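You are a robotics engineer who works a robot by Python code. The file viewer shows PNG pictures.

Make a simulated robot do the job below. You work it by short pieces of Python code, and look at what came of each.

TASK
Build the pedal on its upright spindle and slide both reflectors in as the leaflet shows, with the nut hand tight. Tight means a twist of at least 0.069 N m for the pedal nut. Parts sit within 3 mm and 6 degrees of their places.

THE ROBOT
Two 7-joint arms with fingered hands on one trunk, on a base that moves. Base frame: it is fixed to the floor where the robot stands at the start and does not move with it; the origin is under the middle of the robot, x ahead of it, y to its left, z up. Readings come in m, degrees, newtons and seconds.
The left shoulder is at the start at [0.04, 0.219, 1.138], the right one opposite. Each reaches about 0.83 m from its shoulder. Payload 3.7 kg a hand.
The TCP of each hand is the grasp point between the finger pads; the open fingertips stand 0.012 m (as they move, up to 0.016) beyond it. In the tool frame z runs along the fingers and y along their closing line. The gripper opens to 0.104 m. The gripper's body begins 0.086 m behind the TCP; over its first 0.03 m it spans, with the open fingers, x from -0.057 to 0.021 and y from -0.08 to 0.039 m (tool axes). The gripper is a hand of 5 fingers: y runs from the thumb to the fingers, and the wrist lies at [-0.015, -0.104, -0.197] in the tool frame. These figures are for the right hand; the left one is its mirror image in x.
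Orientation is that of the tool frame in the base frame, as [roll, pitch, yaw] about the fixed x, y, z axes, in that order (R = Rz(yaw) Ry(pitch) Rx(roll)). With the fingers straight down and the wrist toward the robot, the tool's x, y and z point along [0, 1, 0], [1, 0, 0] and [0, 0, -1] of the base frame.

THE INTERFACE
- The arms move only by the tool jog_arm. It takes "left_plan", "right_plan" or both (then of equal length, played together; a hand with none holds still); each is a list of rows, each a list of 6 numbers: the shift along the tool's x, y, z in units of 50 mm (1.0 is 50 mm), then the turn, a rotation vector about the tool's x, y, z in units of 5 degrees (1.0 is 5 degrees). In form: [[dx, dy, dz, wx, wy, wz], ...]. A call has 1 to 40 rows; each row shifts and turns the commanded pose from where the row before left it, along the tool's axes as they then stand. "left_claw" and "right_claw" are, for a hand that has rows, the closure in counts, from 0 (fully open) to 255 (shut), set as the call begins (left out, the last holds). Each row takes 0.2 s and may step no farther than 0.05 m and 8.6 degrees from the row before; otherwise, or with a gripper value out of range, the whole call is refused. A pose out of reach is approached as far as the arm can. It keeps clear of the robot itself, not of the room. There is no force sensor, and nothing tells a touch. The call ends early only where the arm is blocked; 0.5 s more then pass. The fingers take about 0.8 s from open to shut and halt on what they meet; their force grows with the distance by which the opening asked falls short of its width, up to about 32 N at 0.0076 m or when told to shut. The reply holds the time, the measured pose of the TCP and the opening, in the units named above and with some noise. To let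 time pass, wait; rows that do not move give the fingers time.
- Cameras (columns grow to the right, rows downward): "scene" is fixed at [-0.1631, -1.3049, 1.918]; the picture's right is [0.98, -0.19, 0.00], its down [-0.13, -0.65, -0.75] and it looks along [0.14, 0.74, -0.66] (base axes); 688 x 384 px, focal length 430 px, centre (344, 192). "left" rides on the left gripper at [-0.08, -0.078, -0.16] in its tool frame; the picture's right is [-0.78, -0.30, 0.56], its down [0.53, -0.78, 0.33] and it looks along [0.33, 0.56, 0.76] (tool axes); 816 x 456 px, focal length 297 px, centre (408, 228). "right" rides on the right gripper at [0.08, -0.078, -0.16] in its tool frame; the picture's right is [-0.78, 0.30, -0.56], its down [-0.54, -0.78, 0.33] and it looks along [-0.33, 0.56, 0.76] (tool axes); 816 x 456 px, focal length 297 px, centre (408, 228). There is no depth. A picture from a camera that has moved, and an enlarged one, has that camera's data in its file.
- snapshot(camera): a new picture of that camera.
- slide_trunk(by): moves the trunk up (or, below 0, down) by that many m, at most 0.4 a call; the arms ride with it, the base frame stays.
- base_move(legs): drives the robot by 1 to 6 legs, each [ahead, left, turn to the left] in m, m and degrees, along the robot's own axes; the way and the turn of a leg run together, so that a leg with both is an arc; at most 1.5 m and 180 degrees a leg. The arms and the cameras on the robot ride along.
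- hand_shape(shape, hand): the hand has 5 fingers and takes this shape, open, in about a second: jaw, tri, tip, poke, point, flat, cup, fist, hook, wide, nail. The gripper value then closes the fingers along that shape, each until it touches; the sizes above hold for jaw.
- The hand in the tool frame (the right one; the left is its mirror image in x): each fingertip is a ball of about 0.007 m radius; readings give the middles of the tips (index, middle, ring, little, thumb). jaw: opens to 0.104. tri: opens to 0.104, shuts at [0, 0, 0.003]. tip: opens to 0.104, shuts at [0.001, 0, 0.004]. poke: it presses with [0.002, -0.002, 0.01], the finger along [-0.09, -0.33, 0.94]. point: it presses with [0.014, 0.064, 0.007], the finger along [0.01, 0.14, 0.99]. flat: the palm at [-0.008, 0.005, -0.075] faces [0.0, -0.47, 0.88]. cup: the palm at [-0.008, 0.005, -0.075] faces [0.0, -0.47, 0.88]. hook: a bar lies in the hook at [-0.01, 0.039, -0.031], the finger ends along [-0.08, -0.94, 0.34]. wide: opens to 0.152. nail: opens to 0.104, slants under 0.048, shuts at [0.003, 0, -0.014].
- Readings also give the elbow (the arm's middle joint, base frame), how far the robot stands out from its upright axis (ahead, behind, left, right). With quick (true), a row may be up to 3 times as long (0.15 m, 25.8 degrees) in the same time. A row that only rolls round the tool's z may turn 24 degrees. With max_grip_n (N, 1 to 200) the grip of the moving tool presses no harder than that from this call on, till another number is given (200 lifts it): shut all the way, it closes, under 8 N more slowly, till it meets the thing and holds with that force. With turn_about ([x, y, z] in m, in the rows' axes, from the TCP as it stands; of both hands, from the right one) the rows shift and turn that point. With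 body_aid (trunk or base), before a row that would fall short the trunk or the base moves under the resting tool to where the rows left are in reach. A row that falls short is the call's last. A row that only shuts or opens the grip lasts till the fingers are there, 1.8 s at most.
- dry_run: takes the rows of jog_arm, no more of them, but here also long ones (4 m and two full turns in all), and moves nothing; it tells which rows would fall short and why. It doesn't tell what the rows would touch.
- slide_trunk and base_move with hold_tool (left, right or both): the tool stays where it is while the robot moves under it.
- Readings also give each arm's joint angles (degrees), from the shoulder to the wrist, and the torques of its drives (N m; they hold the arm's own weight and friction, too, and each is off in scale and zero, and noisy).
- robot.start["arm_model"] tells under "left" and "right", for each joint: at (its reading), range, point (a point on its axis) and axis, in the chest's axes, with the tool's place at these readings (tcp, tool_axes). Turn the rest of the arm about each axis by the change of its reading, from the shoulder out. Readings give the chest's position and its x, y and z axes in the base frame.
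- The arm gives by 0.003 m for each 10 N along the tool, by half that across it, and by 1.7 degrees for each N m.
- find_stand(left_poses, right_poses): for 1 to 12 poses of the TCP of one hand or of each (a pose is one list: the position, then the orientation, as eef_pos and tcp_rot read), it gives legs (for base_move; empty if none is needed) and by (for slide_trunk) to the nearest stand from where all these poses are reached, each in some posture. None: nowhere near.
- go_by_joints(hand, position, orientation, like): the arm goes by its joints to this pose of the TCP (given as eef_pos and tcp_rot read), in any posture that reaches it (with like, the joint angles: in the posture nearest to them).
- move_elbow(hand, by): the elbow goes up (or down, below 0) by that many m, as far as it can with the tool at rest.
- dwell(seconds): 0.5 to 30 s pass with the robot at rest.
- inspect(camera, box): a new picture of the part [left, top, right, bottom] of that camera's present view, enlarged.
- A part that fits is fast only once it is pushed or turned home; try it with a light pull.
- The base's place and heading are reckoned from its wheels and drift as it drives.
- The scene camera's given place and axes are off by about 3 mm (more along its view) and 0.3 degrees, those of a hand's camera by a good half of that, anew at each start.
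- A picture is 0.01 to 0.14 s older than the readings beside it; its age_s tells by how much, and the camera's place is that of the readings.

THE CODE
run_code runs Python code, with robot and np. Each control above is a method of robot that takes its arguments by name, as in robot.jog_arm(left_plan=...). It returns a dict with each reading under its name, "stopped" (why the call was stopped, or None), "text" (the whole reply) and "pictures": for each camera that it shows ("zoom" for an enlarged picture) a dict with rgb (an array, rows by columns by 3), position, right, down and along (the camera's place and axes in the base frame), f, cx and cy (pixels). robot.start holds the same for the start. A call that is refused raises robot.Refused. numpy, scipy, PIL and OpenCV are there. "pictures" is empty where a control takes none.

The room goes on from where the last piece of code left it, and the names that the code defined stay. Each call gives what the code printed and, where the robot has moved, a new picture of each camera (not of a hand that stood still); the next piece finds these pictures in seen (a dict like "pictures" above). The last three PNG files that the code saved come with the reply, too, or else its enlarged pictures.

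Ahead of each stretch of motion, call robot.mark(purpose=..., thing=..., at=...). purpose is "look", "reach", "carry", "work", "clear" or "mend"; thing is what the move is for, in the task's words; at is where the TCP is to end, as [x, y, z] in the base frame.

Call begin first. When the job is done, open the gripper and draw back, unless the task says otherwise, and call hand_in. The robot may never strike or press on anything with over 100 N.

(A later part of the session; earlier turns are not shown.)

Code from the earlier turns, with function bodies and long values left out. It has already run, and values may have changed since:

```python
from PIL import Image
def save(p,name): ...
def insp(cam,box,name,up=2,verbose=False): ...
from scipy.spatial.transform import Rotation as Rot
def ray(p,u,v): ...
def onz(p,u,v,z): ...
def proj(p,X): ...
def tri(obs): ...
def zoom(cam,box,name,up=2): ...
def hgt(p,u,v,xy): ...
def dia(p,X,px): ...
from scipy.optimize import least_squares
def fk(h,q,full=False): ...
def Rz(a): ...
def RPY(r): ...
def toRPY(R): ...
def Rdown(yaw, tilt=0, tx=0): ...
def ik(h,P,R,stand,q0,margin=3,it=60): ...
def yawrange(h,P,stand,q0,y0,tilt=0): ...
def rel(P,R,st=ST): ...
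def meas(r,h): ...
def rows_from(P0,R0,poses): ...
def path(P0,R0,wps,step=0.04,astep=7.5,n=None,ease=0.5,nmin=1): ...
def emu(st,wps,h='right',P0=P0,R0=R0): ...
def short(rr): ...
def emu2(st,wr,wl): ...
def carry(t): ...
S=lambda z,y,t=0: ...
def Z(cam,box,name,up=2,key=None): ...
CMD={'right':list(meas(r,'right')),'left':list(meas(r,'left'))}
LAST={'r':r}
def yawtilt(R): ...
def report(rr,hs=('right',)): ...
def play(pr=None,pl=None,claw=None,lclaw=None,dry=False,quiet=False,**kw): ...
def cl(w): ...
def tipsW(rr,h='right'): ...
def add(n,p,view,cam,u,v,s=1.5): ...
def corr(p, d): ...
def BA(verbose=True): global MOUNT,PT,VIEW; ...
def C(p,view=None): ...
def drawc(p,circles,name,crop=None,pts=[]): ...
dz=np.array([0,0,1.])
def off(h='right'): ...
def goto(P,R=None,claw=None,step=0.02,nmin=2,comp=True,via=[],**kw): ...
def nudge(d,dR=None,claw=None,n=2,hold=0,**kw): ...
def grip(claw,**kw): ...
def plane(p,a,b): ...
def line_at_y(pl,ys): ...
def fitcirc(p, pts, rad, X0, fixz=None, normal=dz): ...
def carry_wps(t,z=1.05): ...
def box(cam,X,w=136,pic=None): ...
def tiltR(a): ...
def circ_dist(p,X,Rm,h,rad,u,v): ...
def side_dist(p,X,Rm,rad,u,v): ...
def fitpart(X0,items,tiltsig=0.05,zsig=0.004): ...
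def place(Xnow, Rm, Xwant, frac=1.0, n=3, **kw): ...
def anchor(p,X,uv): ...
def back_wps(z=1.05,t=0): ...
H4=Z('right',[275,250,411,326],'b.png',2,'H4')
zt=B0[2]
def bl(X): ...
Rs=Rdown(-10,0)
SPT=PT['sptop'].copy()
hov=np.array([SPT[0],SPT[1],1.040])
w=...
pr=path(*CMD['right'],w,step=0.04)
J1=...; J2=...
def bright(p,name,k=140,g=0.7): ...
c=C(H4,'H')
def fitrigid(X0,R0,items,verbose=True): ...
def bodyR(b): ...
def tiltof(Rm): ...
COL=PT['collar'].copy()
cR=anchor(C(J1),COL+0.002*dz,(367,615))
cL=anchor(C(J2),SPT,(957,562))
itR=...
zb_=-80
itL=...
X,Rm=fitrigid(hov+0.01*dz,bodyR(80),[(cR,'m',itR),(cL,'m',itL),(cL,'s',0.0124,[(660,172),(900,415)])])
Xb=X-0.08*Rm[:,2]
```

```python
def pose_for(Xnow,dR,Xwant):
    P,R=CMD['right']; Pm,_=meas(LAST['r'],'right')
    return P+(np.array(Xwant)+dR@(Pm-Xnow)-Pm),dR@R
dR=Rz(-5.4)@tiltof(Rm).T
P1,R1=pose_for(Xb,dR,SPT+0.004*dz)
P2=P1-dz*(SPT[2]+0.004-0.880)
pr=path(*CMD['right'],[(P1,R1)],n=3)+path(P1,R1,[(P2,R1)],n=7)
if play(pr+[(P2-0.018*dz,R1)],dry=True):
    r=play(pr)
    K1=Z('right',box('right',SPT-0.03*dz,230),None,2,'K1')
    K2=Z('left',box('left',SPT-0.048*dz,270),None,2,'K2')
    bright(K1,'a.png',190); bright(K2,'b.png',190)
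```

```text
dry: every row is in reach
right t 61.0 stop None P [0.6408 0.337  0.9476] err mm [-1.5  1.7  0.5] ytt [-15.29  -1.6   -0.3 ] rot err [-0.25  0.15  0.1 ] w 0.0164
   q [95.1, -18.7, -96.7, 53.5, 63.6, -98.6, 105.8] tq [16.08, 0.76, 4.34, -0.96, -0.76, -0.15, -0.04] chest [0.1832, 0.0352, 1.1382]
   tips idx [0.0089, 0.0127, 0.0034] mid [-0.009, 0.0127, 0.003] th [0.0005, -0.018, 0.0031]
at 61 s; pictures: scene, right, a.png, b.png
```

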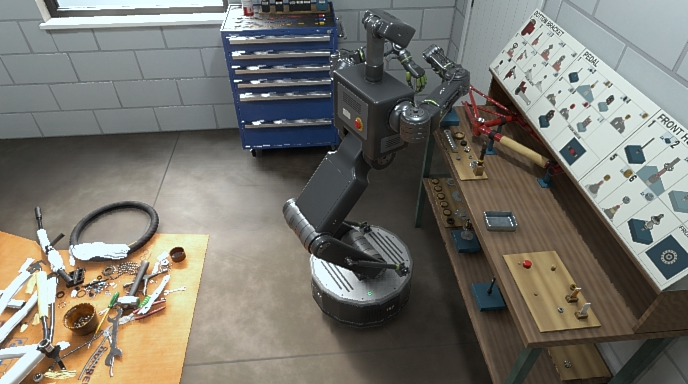

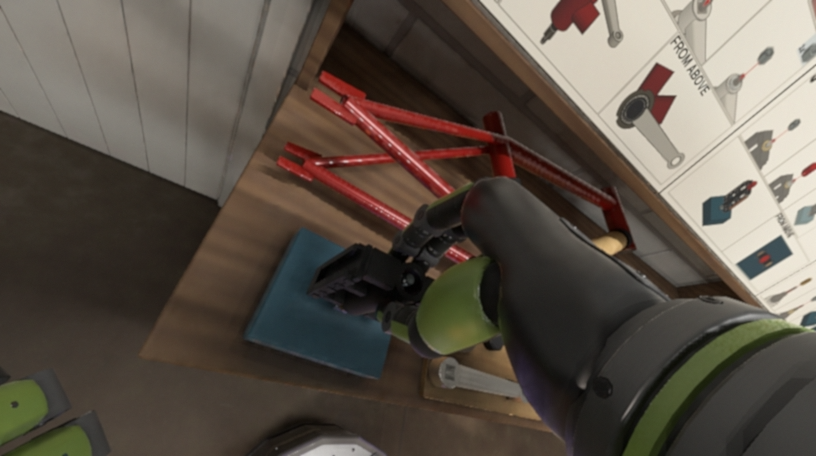

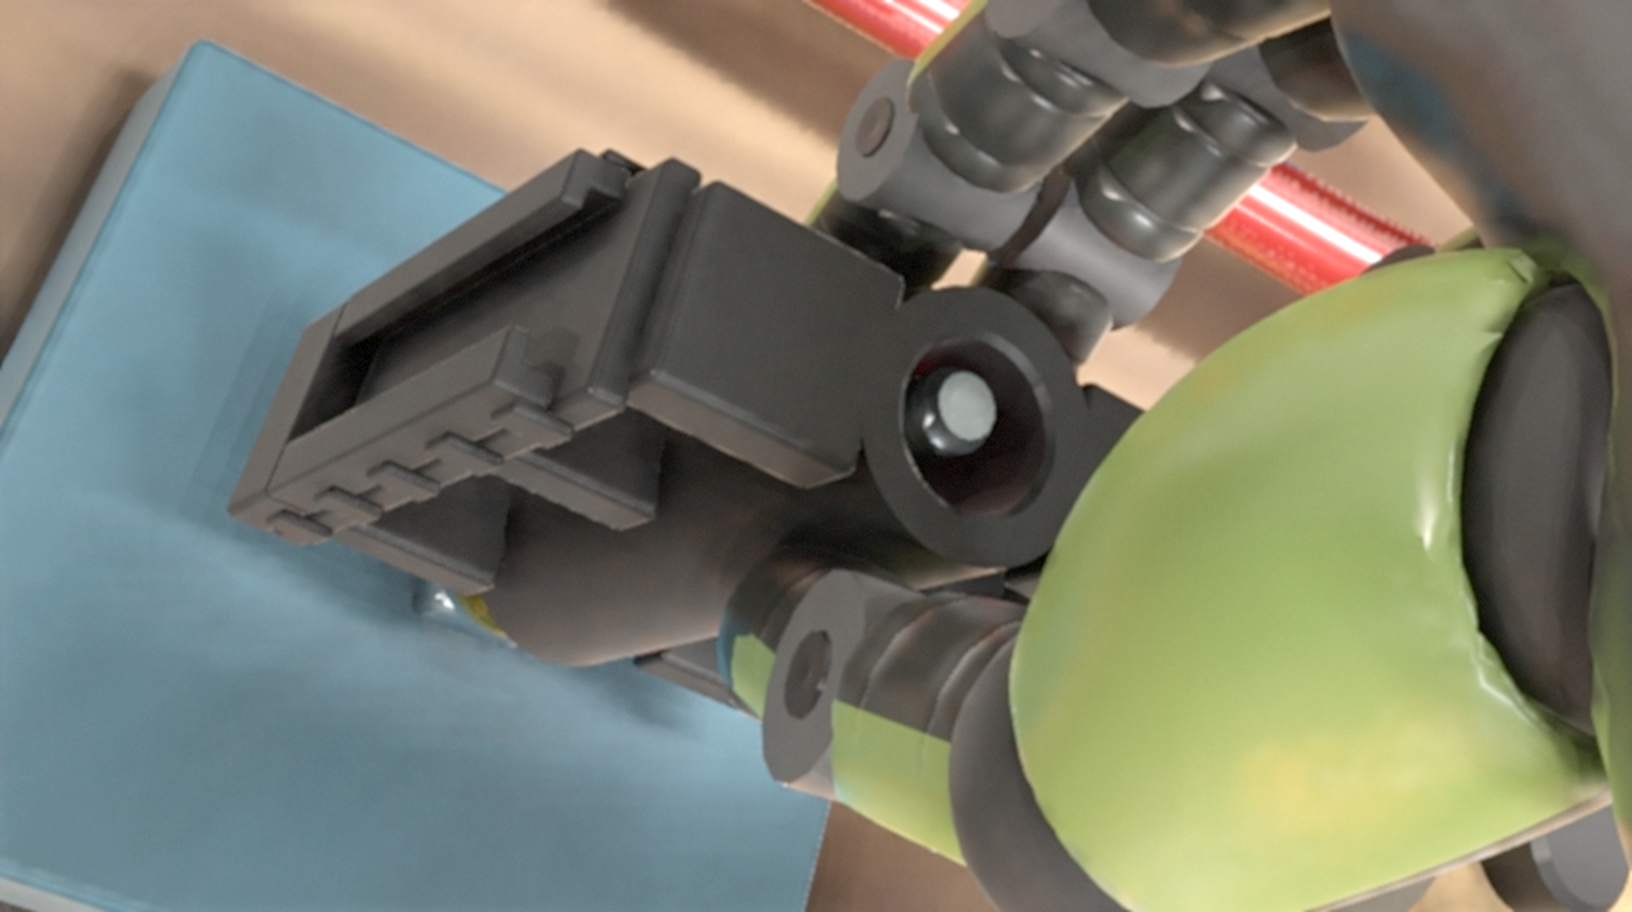

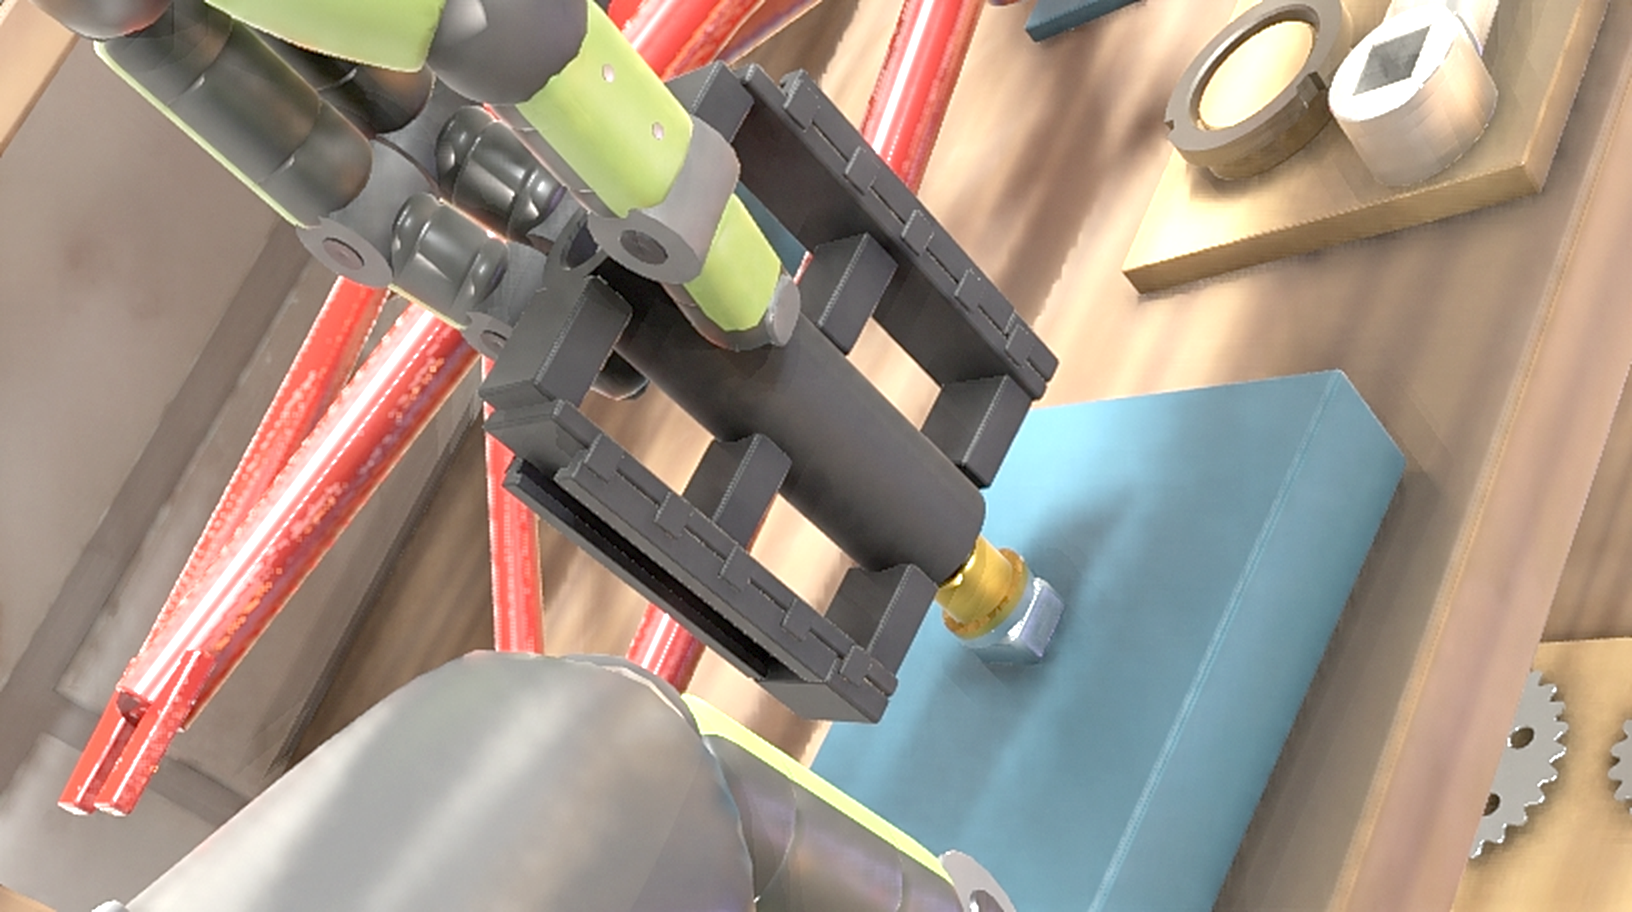

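```python
cR=anchor(C(K1),SPT,(967,407)); cL=anchor(C(K2),PT['blk3'],(1339,370))
itR=[((0,0,0),(977,426)),((30.5,-8.9,0),(655,372)),((30.4,8.8,0),(717,184)),((33.8,-11.1,-4),(592,391)),((33.8,10.7,-4),(672,158)),((39.2,-11.1,-12),(493,381)),((39.3,-6.3,-12),(510,326)),((39.1,11.4,-12),(583,148)),((39.2,6.6,-12),(564,198)),((39.2,-11.1,zb_),(229,513)),((39.2,11,zb_),(307,326))]
itL=[((39.2,-11.1,-12),(567,482)),((39.2,11.2,-12),(503,484)),((33.8,11,-4),(486,425)),((39.2,-11.1,zb_),(878,722)),((39.2,11,zb_),(803,718)),((39.2,11,-68),(758,683)),((-39.2,-11.1,-12),(803,69)),((-39.2,-11.1,-80),(1058,362))]
X,Rm=fitrigid(SPT+0.004*dz,bodyR(80),[(cR,'m',itR),(cL,'m',itL),(cL,'s',0.0124,[(815,327),(950,460),(660,390),(830,535)])])
Xb=X-0.08*Rm[:,2]; print('top',(X-SPT)*1000,'bottom',(Xb-COL)*1000,'axis',Rm[:,2],'bearing',np.degrees(np.arctan2(Rm[1,0],Rm[0,0])))
drawc(cL,[(Xb,0.0124,Rm),(X,0.0124,Rm),(COL+0.012*dz,0.007),(COL+0.002*dz,0.0098)],'b.png',[450,150,1150,750])
drawc(cR,[(Xb,0.0124,Rm),(X,0.0124,Rm),(COL+0.002*dz,0.0098)],'a.png',[200,100,1150,750])
```

```text
anchor shift mm [-0.27 -0.7   0.38]
anchor shift mm [ 0.25  0.89 -0.8 ]
res [ 4.3 -1.1  2.1 -0.4  5.4 -1.5 -1.6 -1.5  0.7  0.3 -2.6  0.8 -0.6  3.  -2.3  1.7 -2.4 -1.7 -1.4 -1.3  2.3  0.4  6.4 -2.9  0.2  2.2 -7.4  0.1 -0.1  1.4  0.8
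 -0.  -0.9 -1.1  1.2  1.6  3.  -2.2 -0.8 -0.   1.6 -2.8]
top [-2.6799  1.1135  4.0194] bottom [-2.3442  0.6402 18.5892] axis [-0.0012  0.0058  1.    ] bearing 79.14721484093889
at 61 s; pictures: b.png, a.png
```

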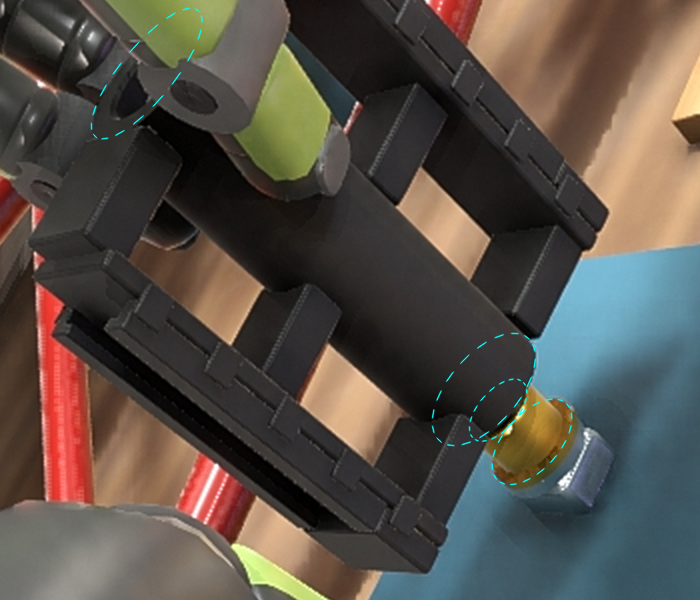

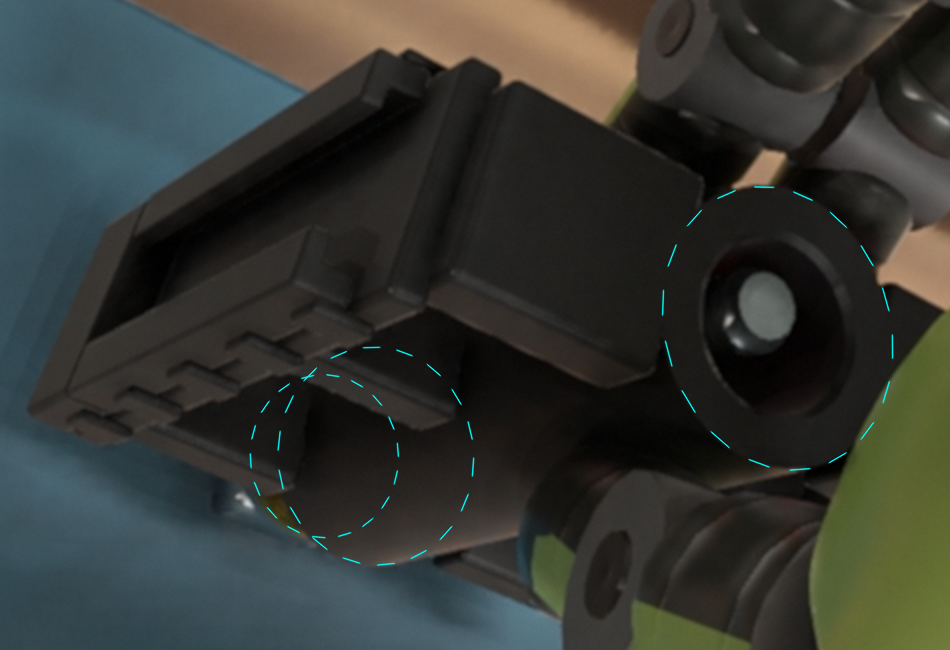

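```python
Pm0=meas(r,'right')[0]
r=nudge([0.0024,-0.0008,-0.004],n=2)
print('moved',(meas(r,'right')[0]-Pm0)*1000)
K3=Z('right',box('right',SPT-0.03*dz,230),None,2,'K3')
K4=Z('left',box('left',SPT-0.048*dz,270),None,2,'K4')
bright(K3,'a.png',190); bright(K4,'b.png',190)
```

```text
right t 61.8 stop None P [0.6427 0.3362 0.9425] err mm [-2.   1.7 -0.6] ytt [-15.29  -1.6   -0.3 ] rot err [-0.25  0.15  0.1 ] w 0.0164
   q [94.6, -18.3, -97.0, 53.6, 63.2, -98.2, 105.8] tq [15.75, 1.47, 4.33, -0.56, -0.84, -0.14, 0.02] chest [0.1832, 0.0352, 1.1382]
   tips idx [0.0089, 0.0127, 0.0034] mid [-0.0091, 0.013, 0.0031] th [0.0005, -0.018, 0.0031]
moved [ 1.9 -0.8 -5.1]
at 62 s; pictures: scene, right, a.png, b.png
```

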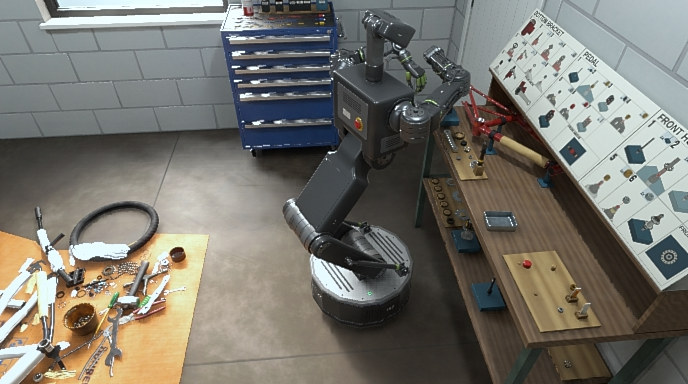

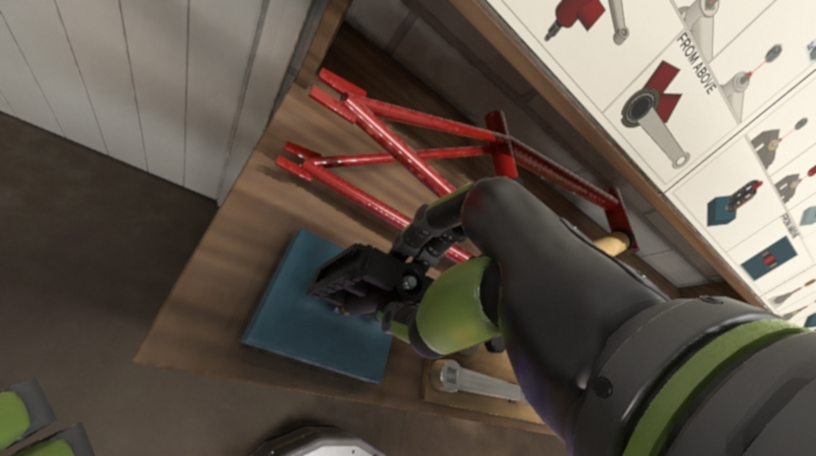

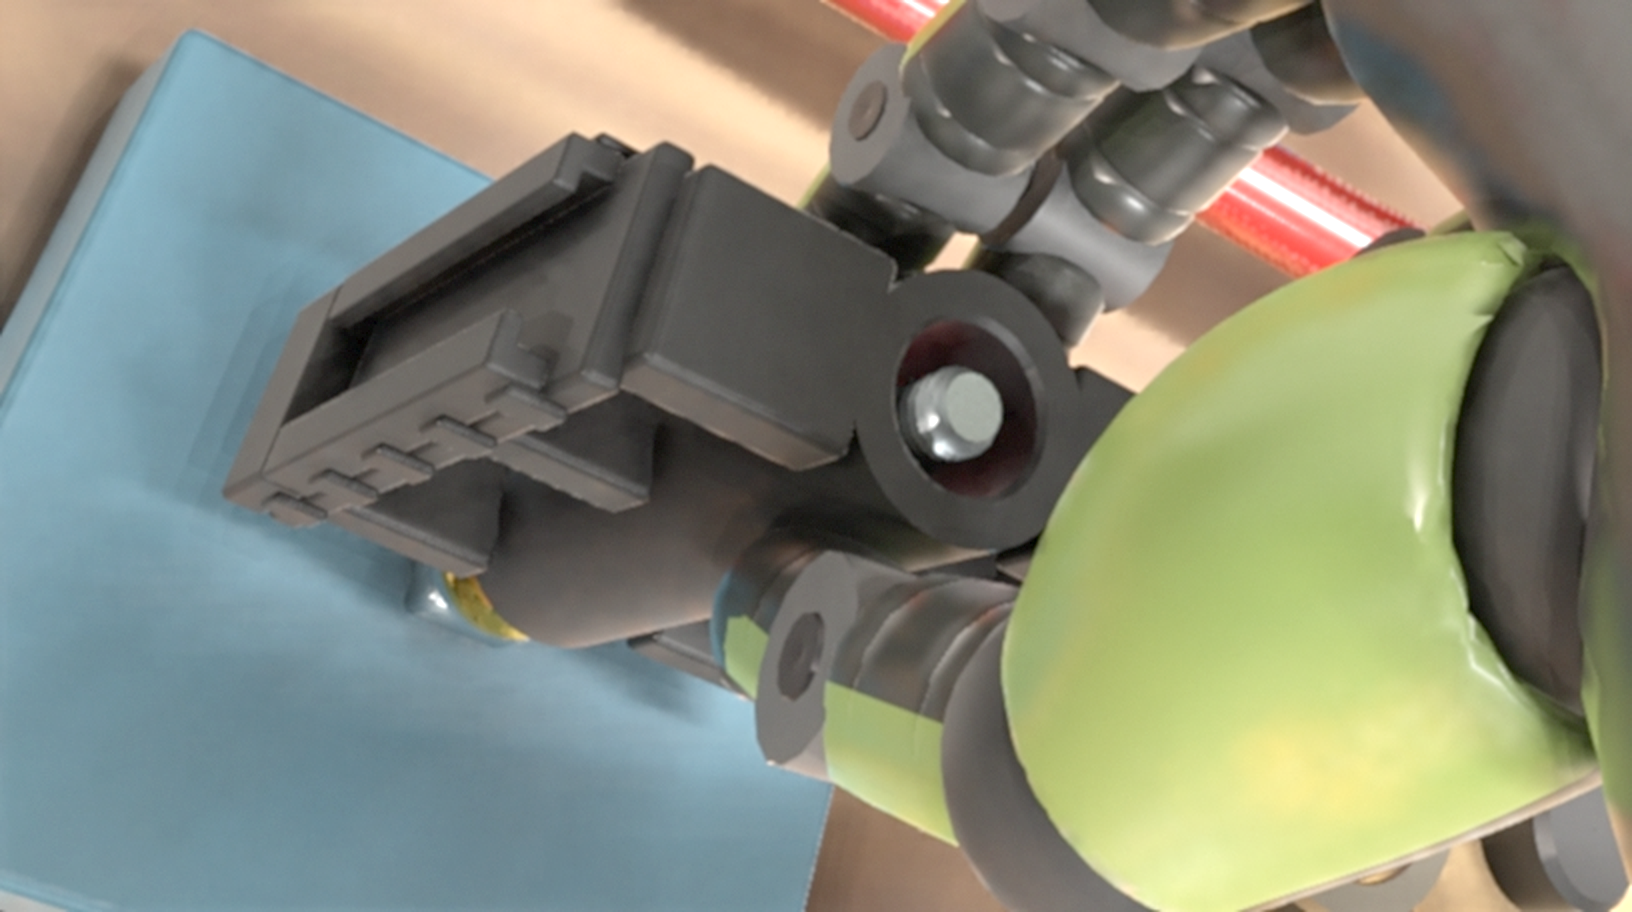

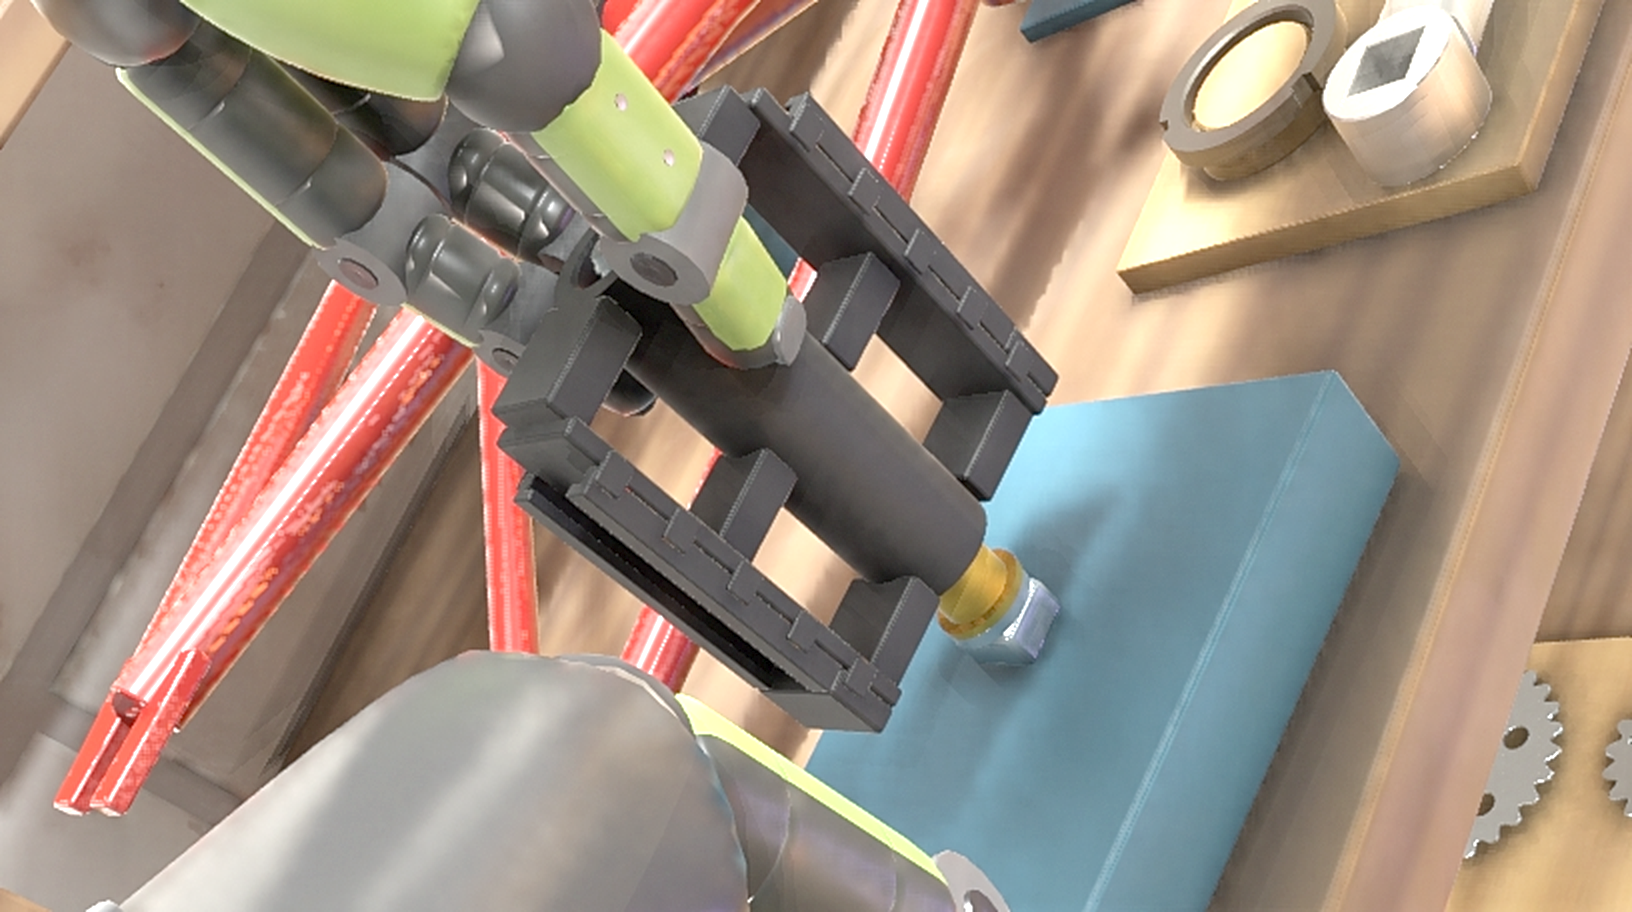

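```python
P,R=CMD['right']
r=play([(P+[0.0002,0,0]-dz*z,R) for z in (0.002,0.005,0.008,0.011,0.013)])
K5=Z('right',box('right',SPT-0.03*dz,230),None,2,'K5')
K6=Z('left',box('left',COL+0.015*dz),None,2,'K6')
bright(K5,'a.png',190); bright(K6,'b.png',190)
```

```text
right t 63.0 stop None P [0.6441 0.3347 0.9319] err mm [-0.8  0.2  1.8] ytt [-15.39  -1.6   -0.3 ] rot err [-0.25  0.15  0.  ] w 0.0168
   q [93.3, -18.3, -97.6, 53.6, 62.4, -97.4, 106.4] tq [14.7, 1.41, 3.94, -0.56, -0.6, -0.13, -0.08] chest [0.183, 0.0351, 1.1382]
   tips idx [0.0089, 0.0127, 0.0034] mid [-0.0091, 0.013, 0.0031] th [0.0005, -0.018, 0.0031]
at 63 s; pictures: scene, right, a.png, b.png
```

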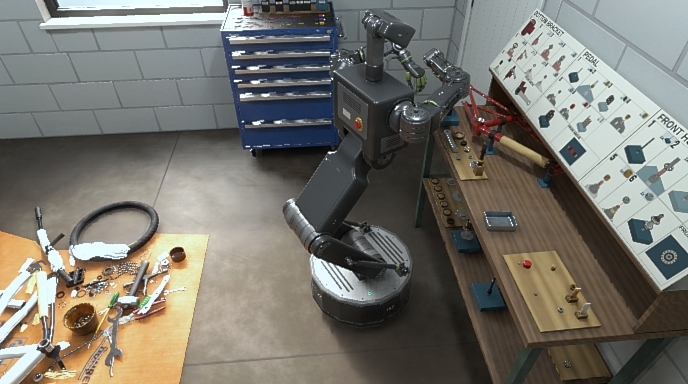

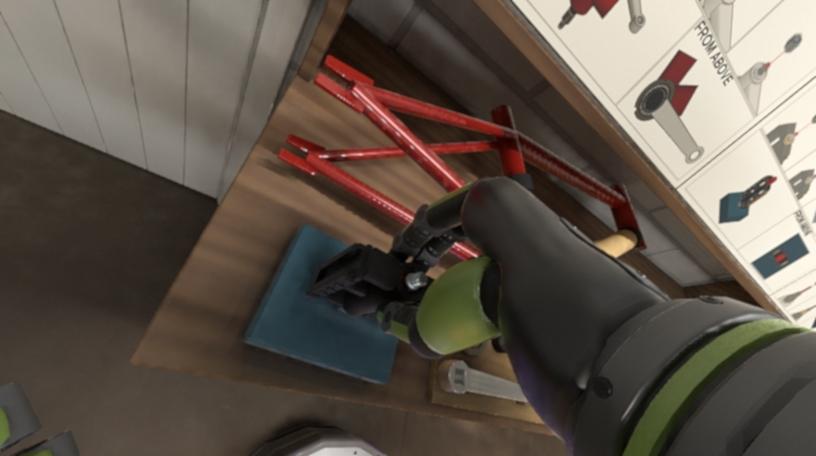

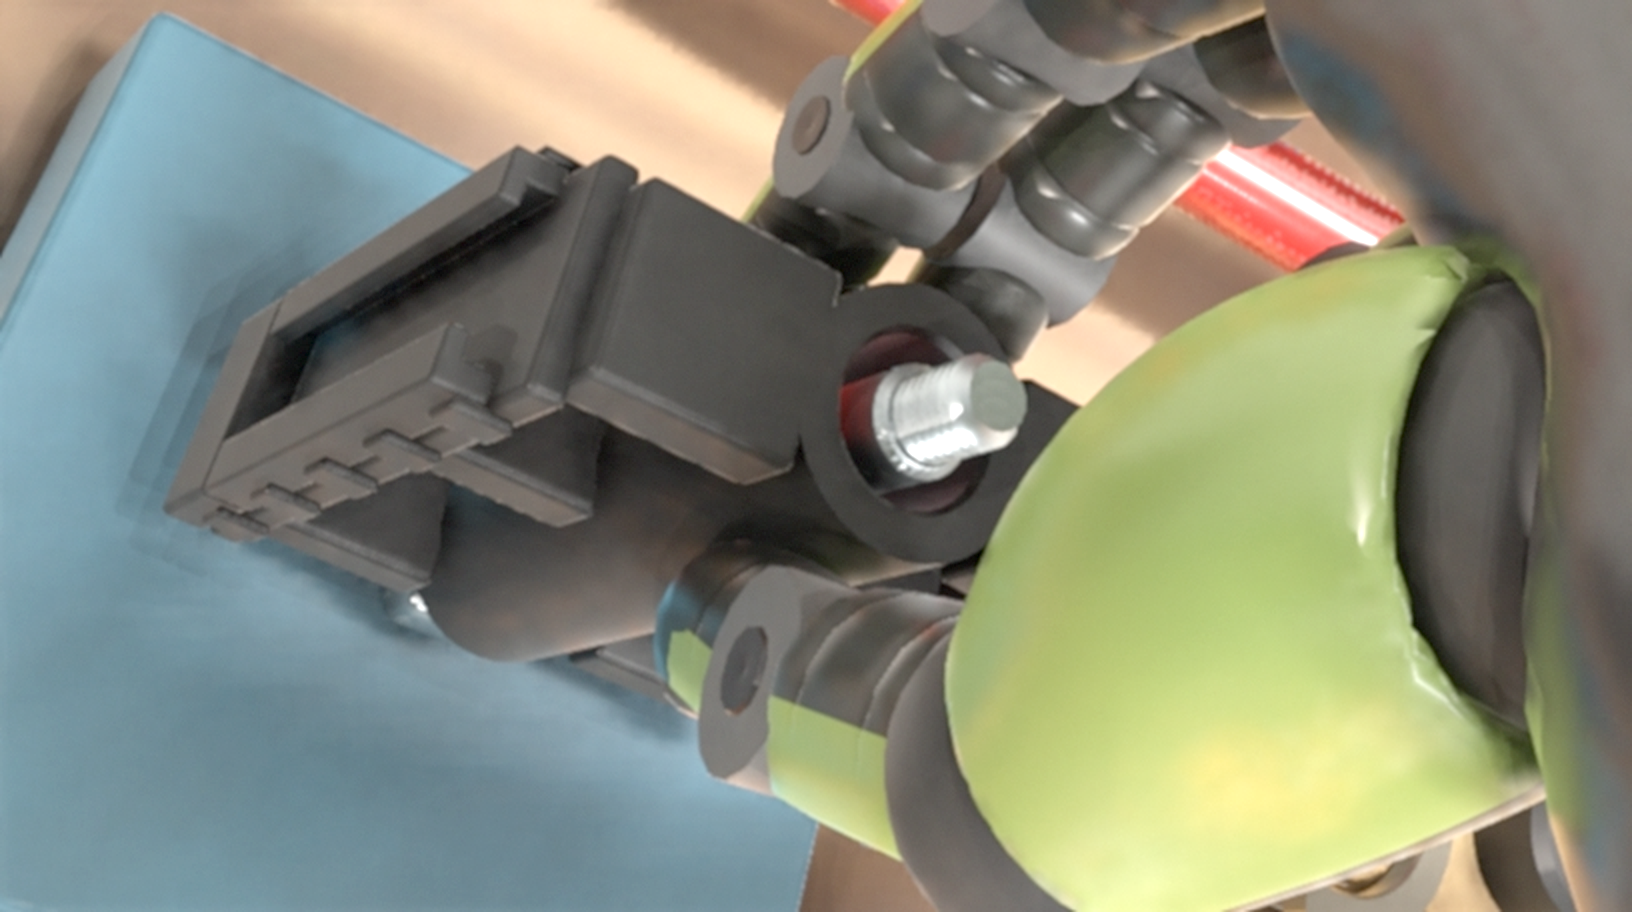

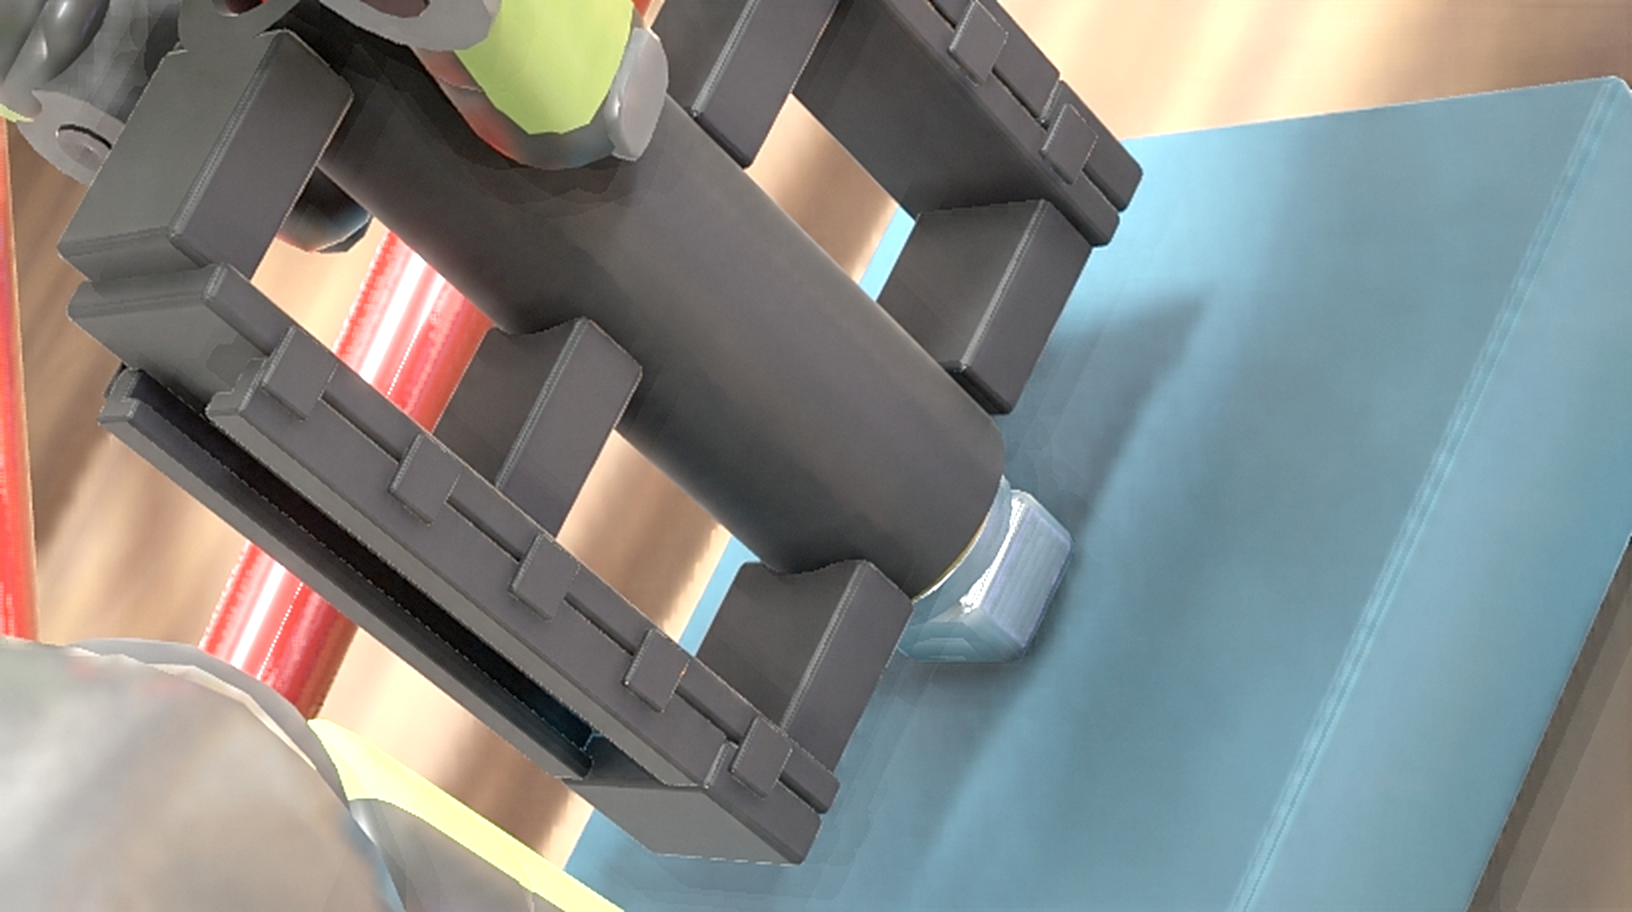

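```python
P,R=CMD['right']
B2P=PT['bush2'].copy()
robot.mark(purpose='clear',thing='pedal body',at=(P+[0,0,0.06]).tolist())
Rg=Rdown(3,0)
w=[(P+[0,0,0.05],R),((0.65,0.27,1.02),Rdown(-8)),((0.67,0.10,1.045),Rdown(2)),((0.69,-0.10,1.05),Rdown(0)),((0.68,-0.32,1.02),Rdown(-4)),((0.67,-0.55,0.95),Rdown(0)),((B2P[0],B2P[1]+0.012,0.905),Rg),((B2P[0],B2P[1],0.872),Rg)]
pr=path(P,R,w,step=0.045)
if play(pr+[(B2P+0.003*dz,Rg)],dry=True):
    r=play([(P,R)]*2+pr[:3],claw=cl(0.042),quiet=True)
    robot.mark(purpose='reach',thing='upper bush',at=[0.668,-0.665,0.842])
    r=play(pr[3:],claw=cl(0.036))
    M1=Z('right',box('right',B2P),'a.png',2,'M1')
    M2=Z('left',box('left',SPT-0.04*dz,230),None,2,'M2'); bright(M2,'b.png',200)
```

```text
dry: every row is in reach
right t 71.3 stop None P [ 0.6679 -0.6619  0.8709] err mm [-0.3  3.4 -1.1] ytt [3.  0.2 0.2] rot err [0.19 0.21 0.  ] w 0.037
   q [125.9, 103.3, -123.0, 35.5, 113.9, -61.7, -56.4] tq [0.62, -11.11, 4.45, 0.96, 0.44, 0.53, 0.0] chest [0.1809, 0.0318, 1.1395]
   tips idx [0.0098, 0.0256, 0.0042] mid [-0.0098, 0.0257, 0.0038] th [0.0003, -0.0263, 0.0034]
at 71 s; pictures: scene, right, a.png, b.png
```

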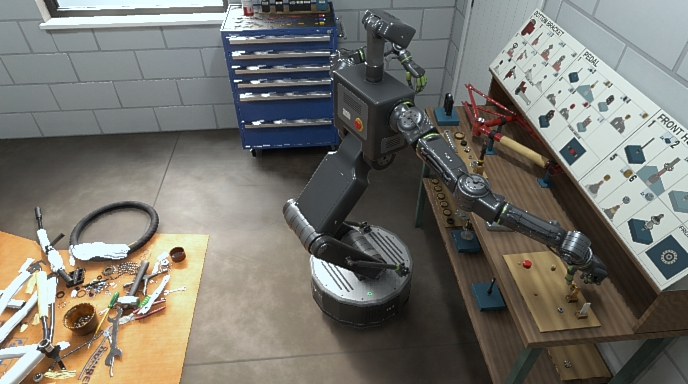

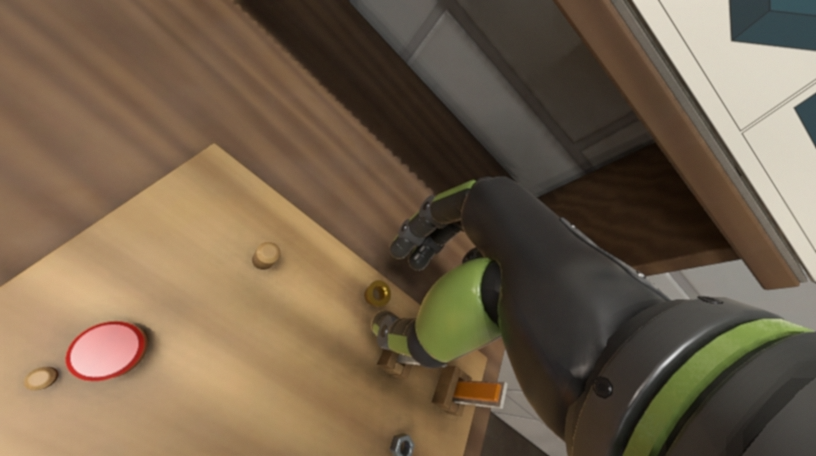

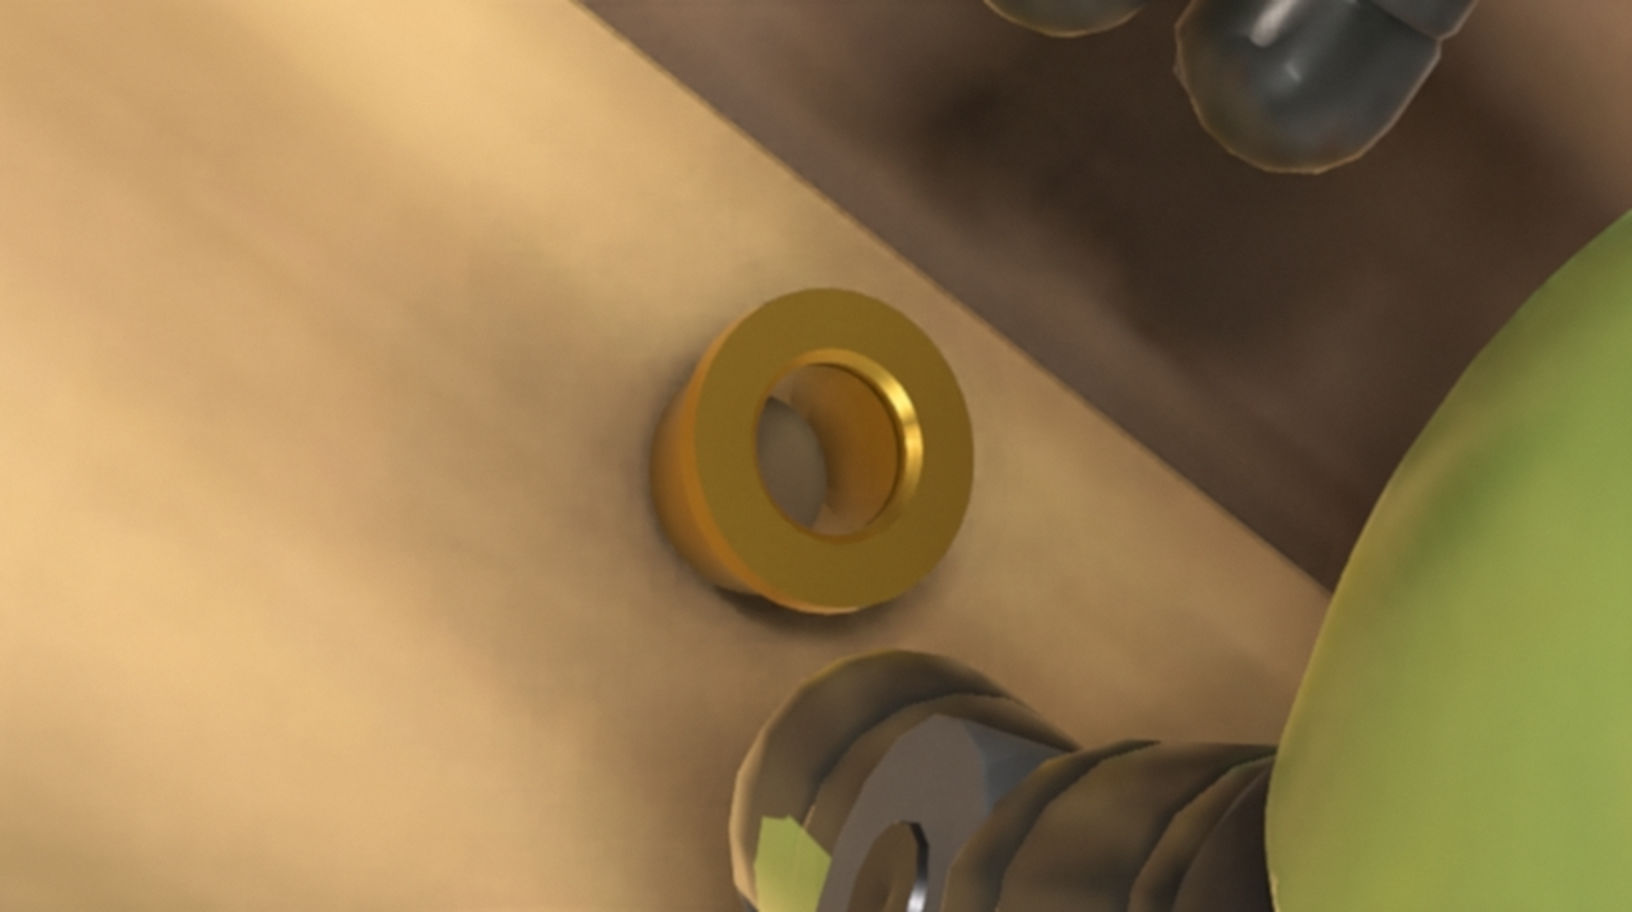

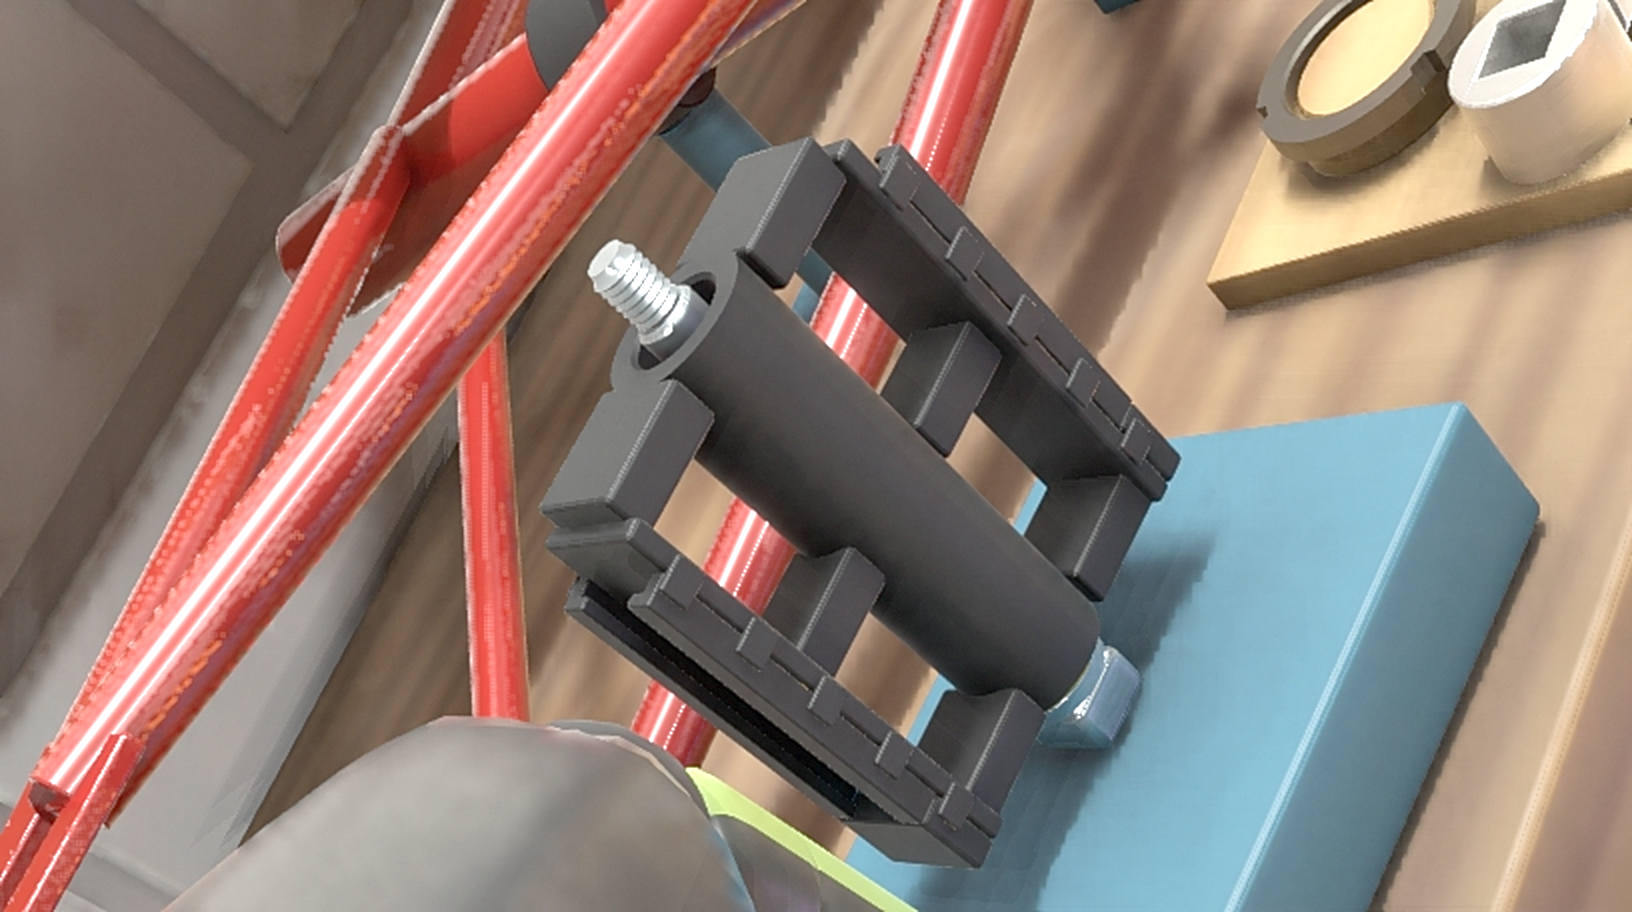

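```python
add('bush2',M1,'M','right',835,447); 
full=robot.snapshot(camera='right')['pictures']['right']; full=dict(full); full['cam']='right'
add('cornerFL',full,'M','right',213.8,143.5,0.7); add('cap',full,'M','right',106,350.3,0.7)
BA(False); print(PT['bush2'],PT['cap'],PT['cornerFL'],VIEW['M']*1000,MOUNT['right'])
c=C(M1); b2=onz(c,835,447,PT['bush2'][2]); print(b2)
drawc(c,[(b2,0.0098),(b2,0.0058),(b2-0.012*dz,0.0072)],'a.png',[560,200,1100,700])
Rg=CMD['right'][1]
tg=np.array([b2[0],b2[1],0.8425])-Rg@np.array([0,0.0005,0])
r=goto(tg+0.002*dz,claw=cl(0.033),step=0.012)
M3=Z('right',box('right',B2P),'b.png',2,'M3')
```

```text
[ 0.669  -0.6646  0.8389] [ 0.5763 -0.5554  0.8428] [ 0.701  -0.5141  0.8262] [-0.7363  0.7351 -0.2221 -0.7326 -1.1922 -0.2412] [ 0.0007 -0.0024 -0.0028 -0.0013  0.0002  0.0023]
[ 0.6705 -0.6652  0.8389]
right t 72.4 stop None P [ 0.6712 -0.6678  0.8465] err mm [0.9 0.8 0.9] ytt [3.  0.2 0.1] rot err [0.19 0.11 0.  ] w 0.0338
   q [140.6, 100.6, -144.9, 26.9, 123.5, -60.2, -63.3] tq [0.98, -15.68, 3.81, 0.29, 0.56, 0.32, -0.04] chest [0.1812, 0.0318, 1.1395]
   tips idx [0.0087, 0.0243, 0.0041] mid [-0.0092, 0.0234, 0.0031] th [0.0001, -0.0249, 0.0035]
at 72 s; pictures: scene, right, a.png, b.png
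```

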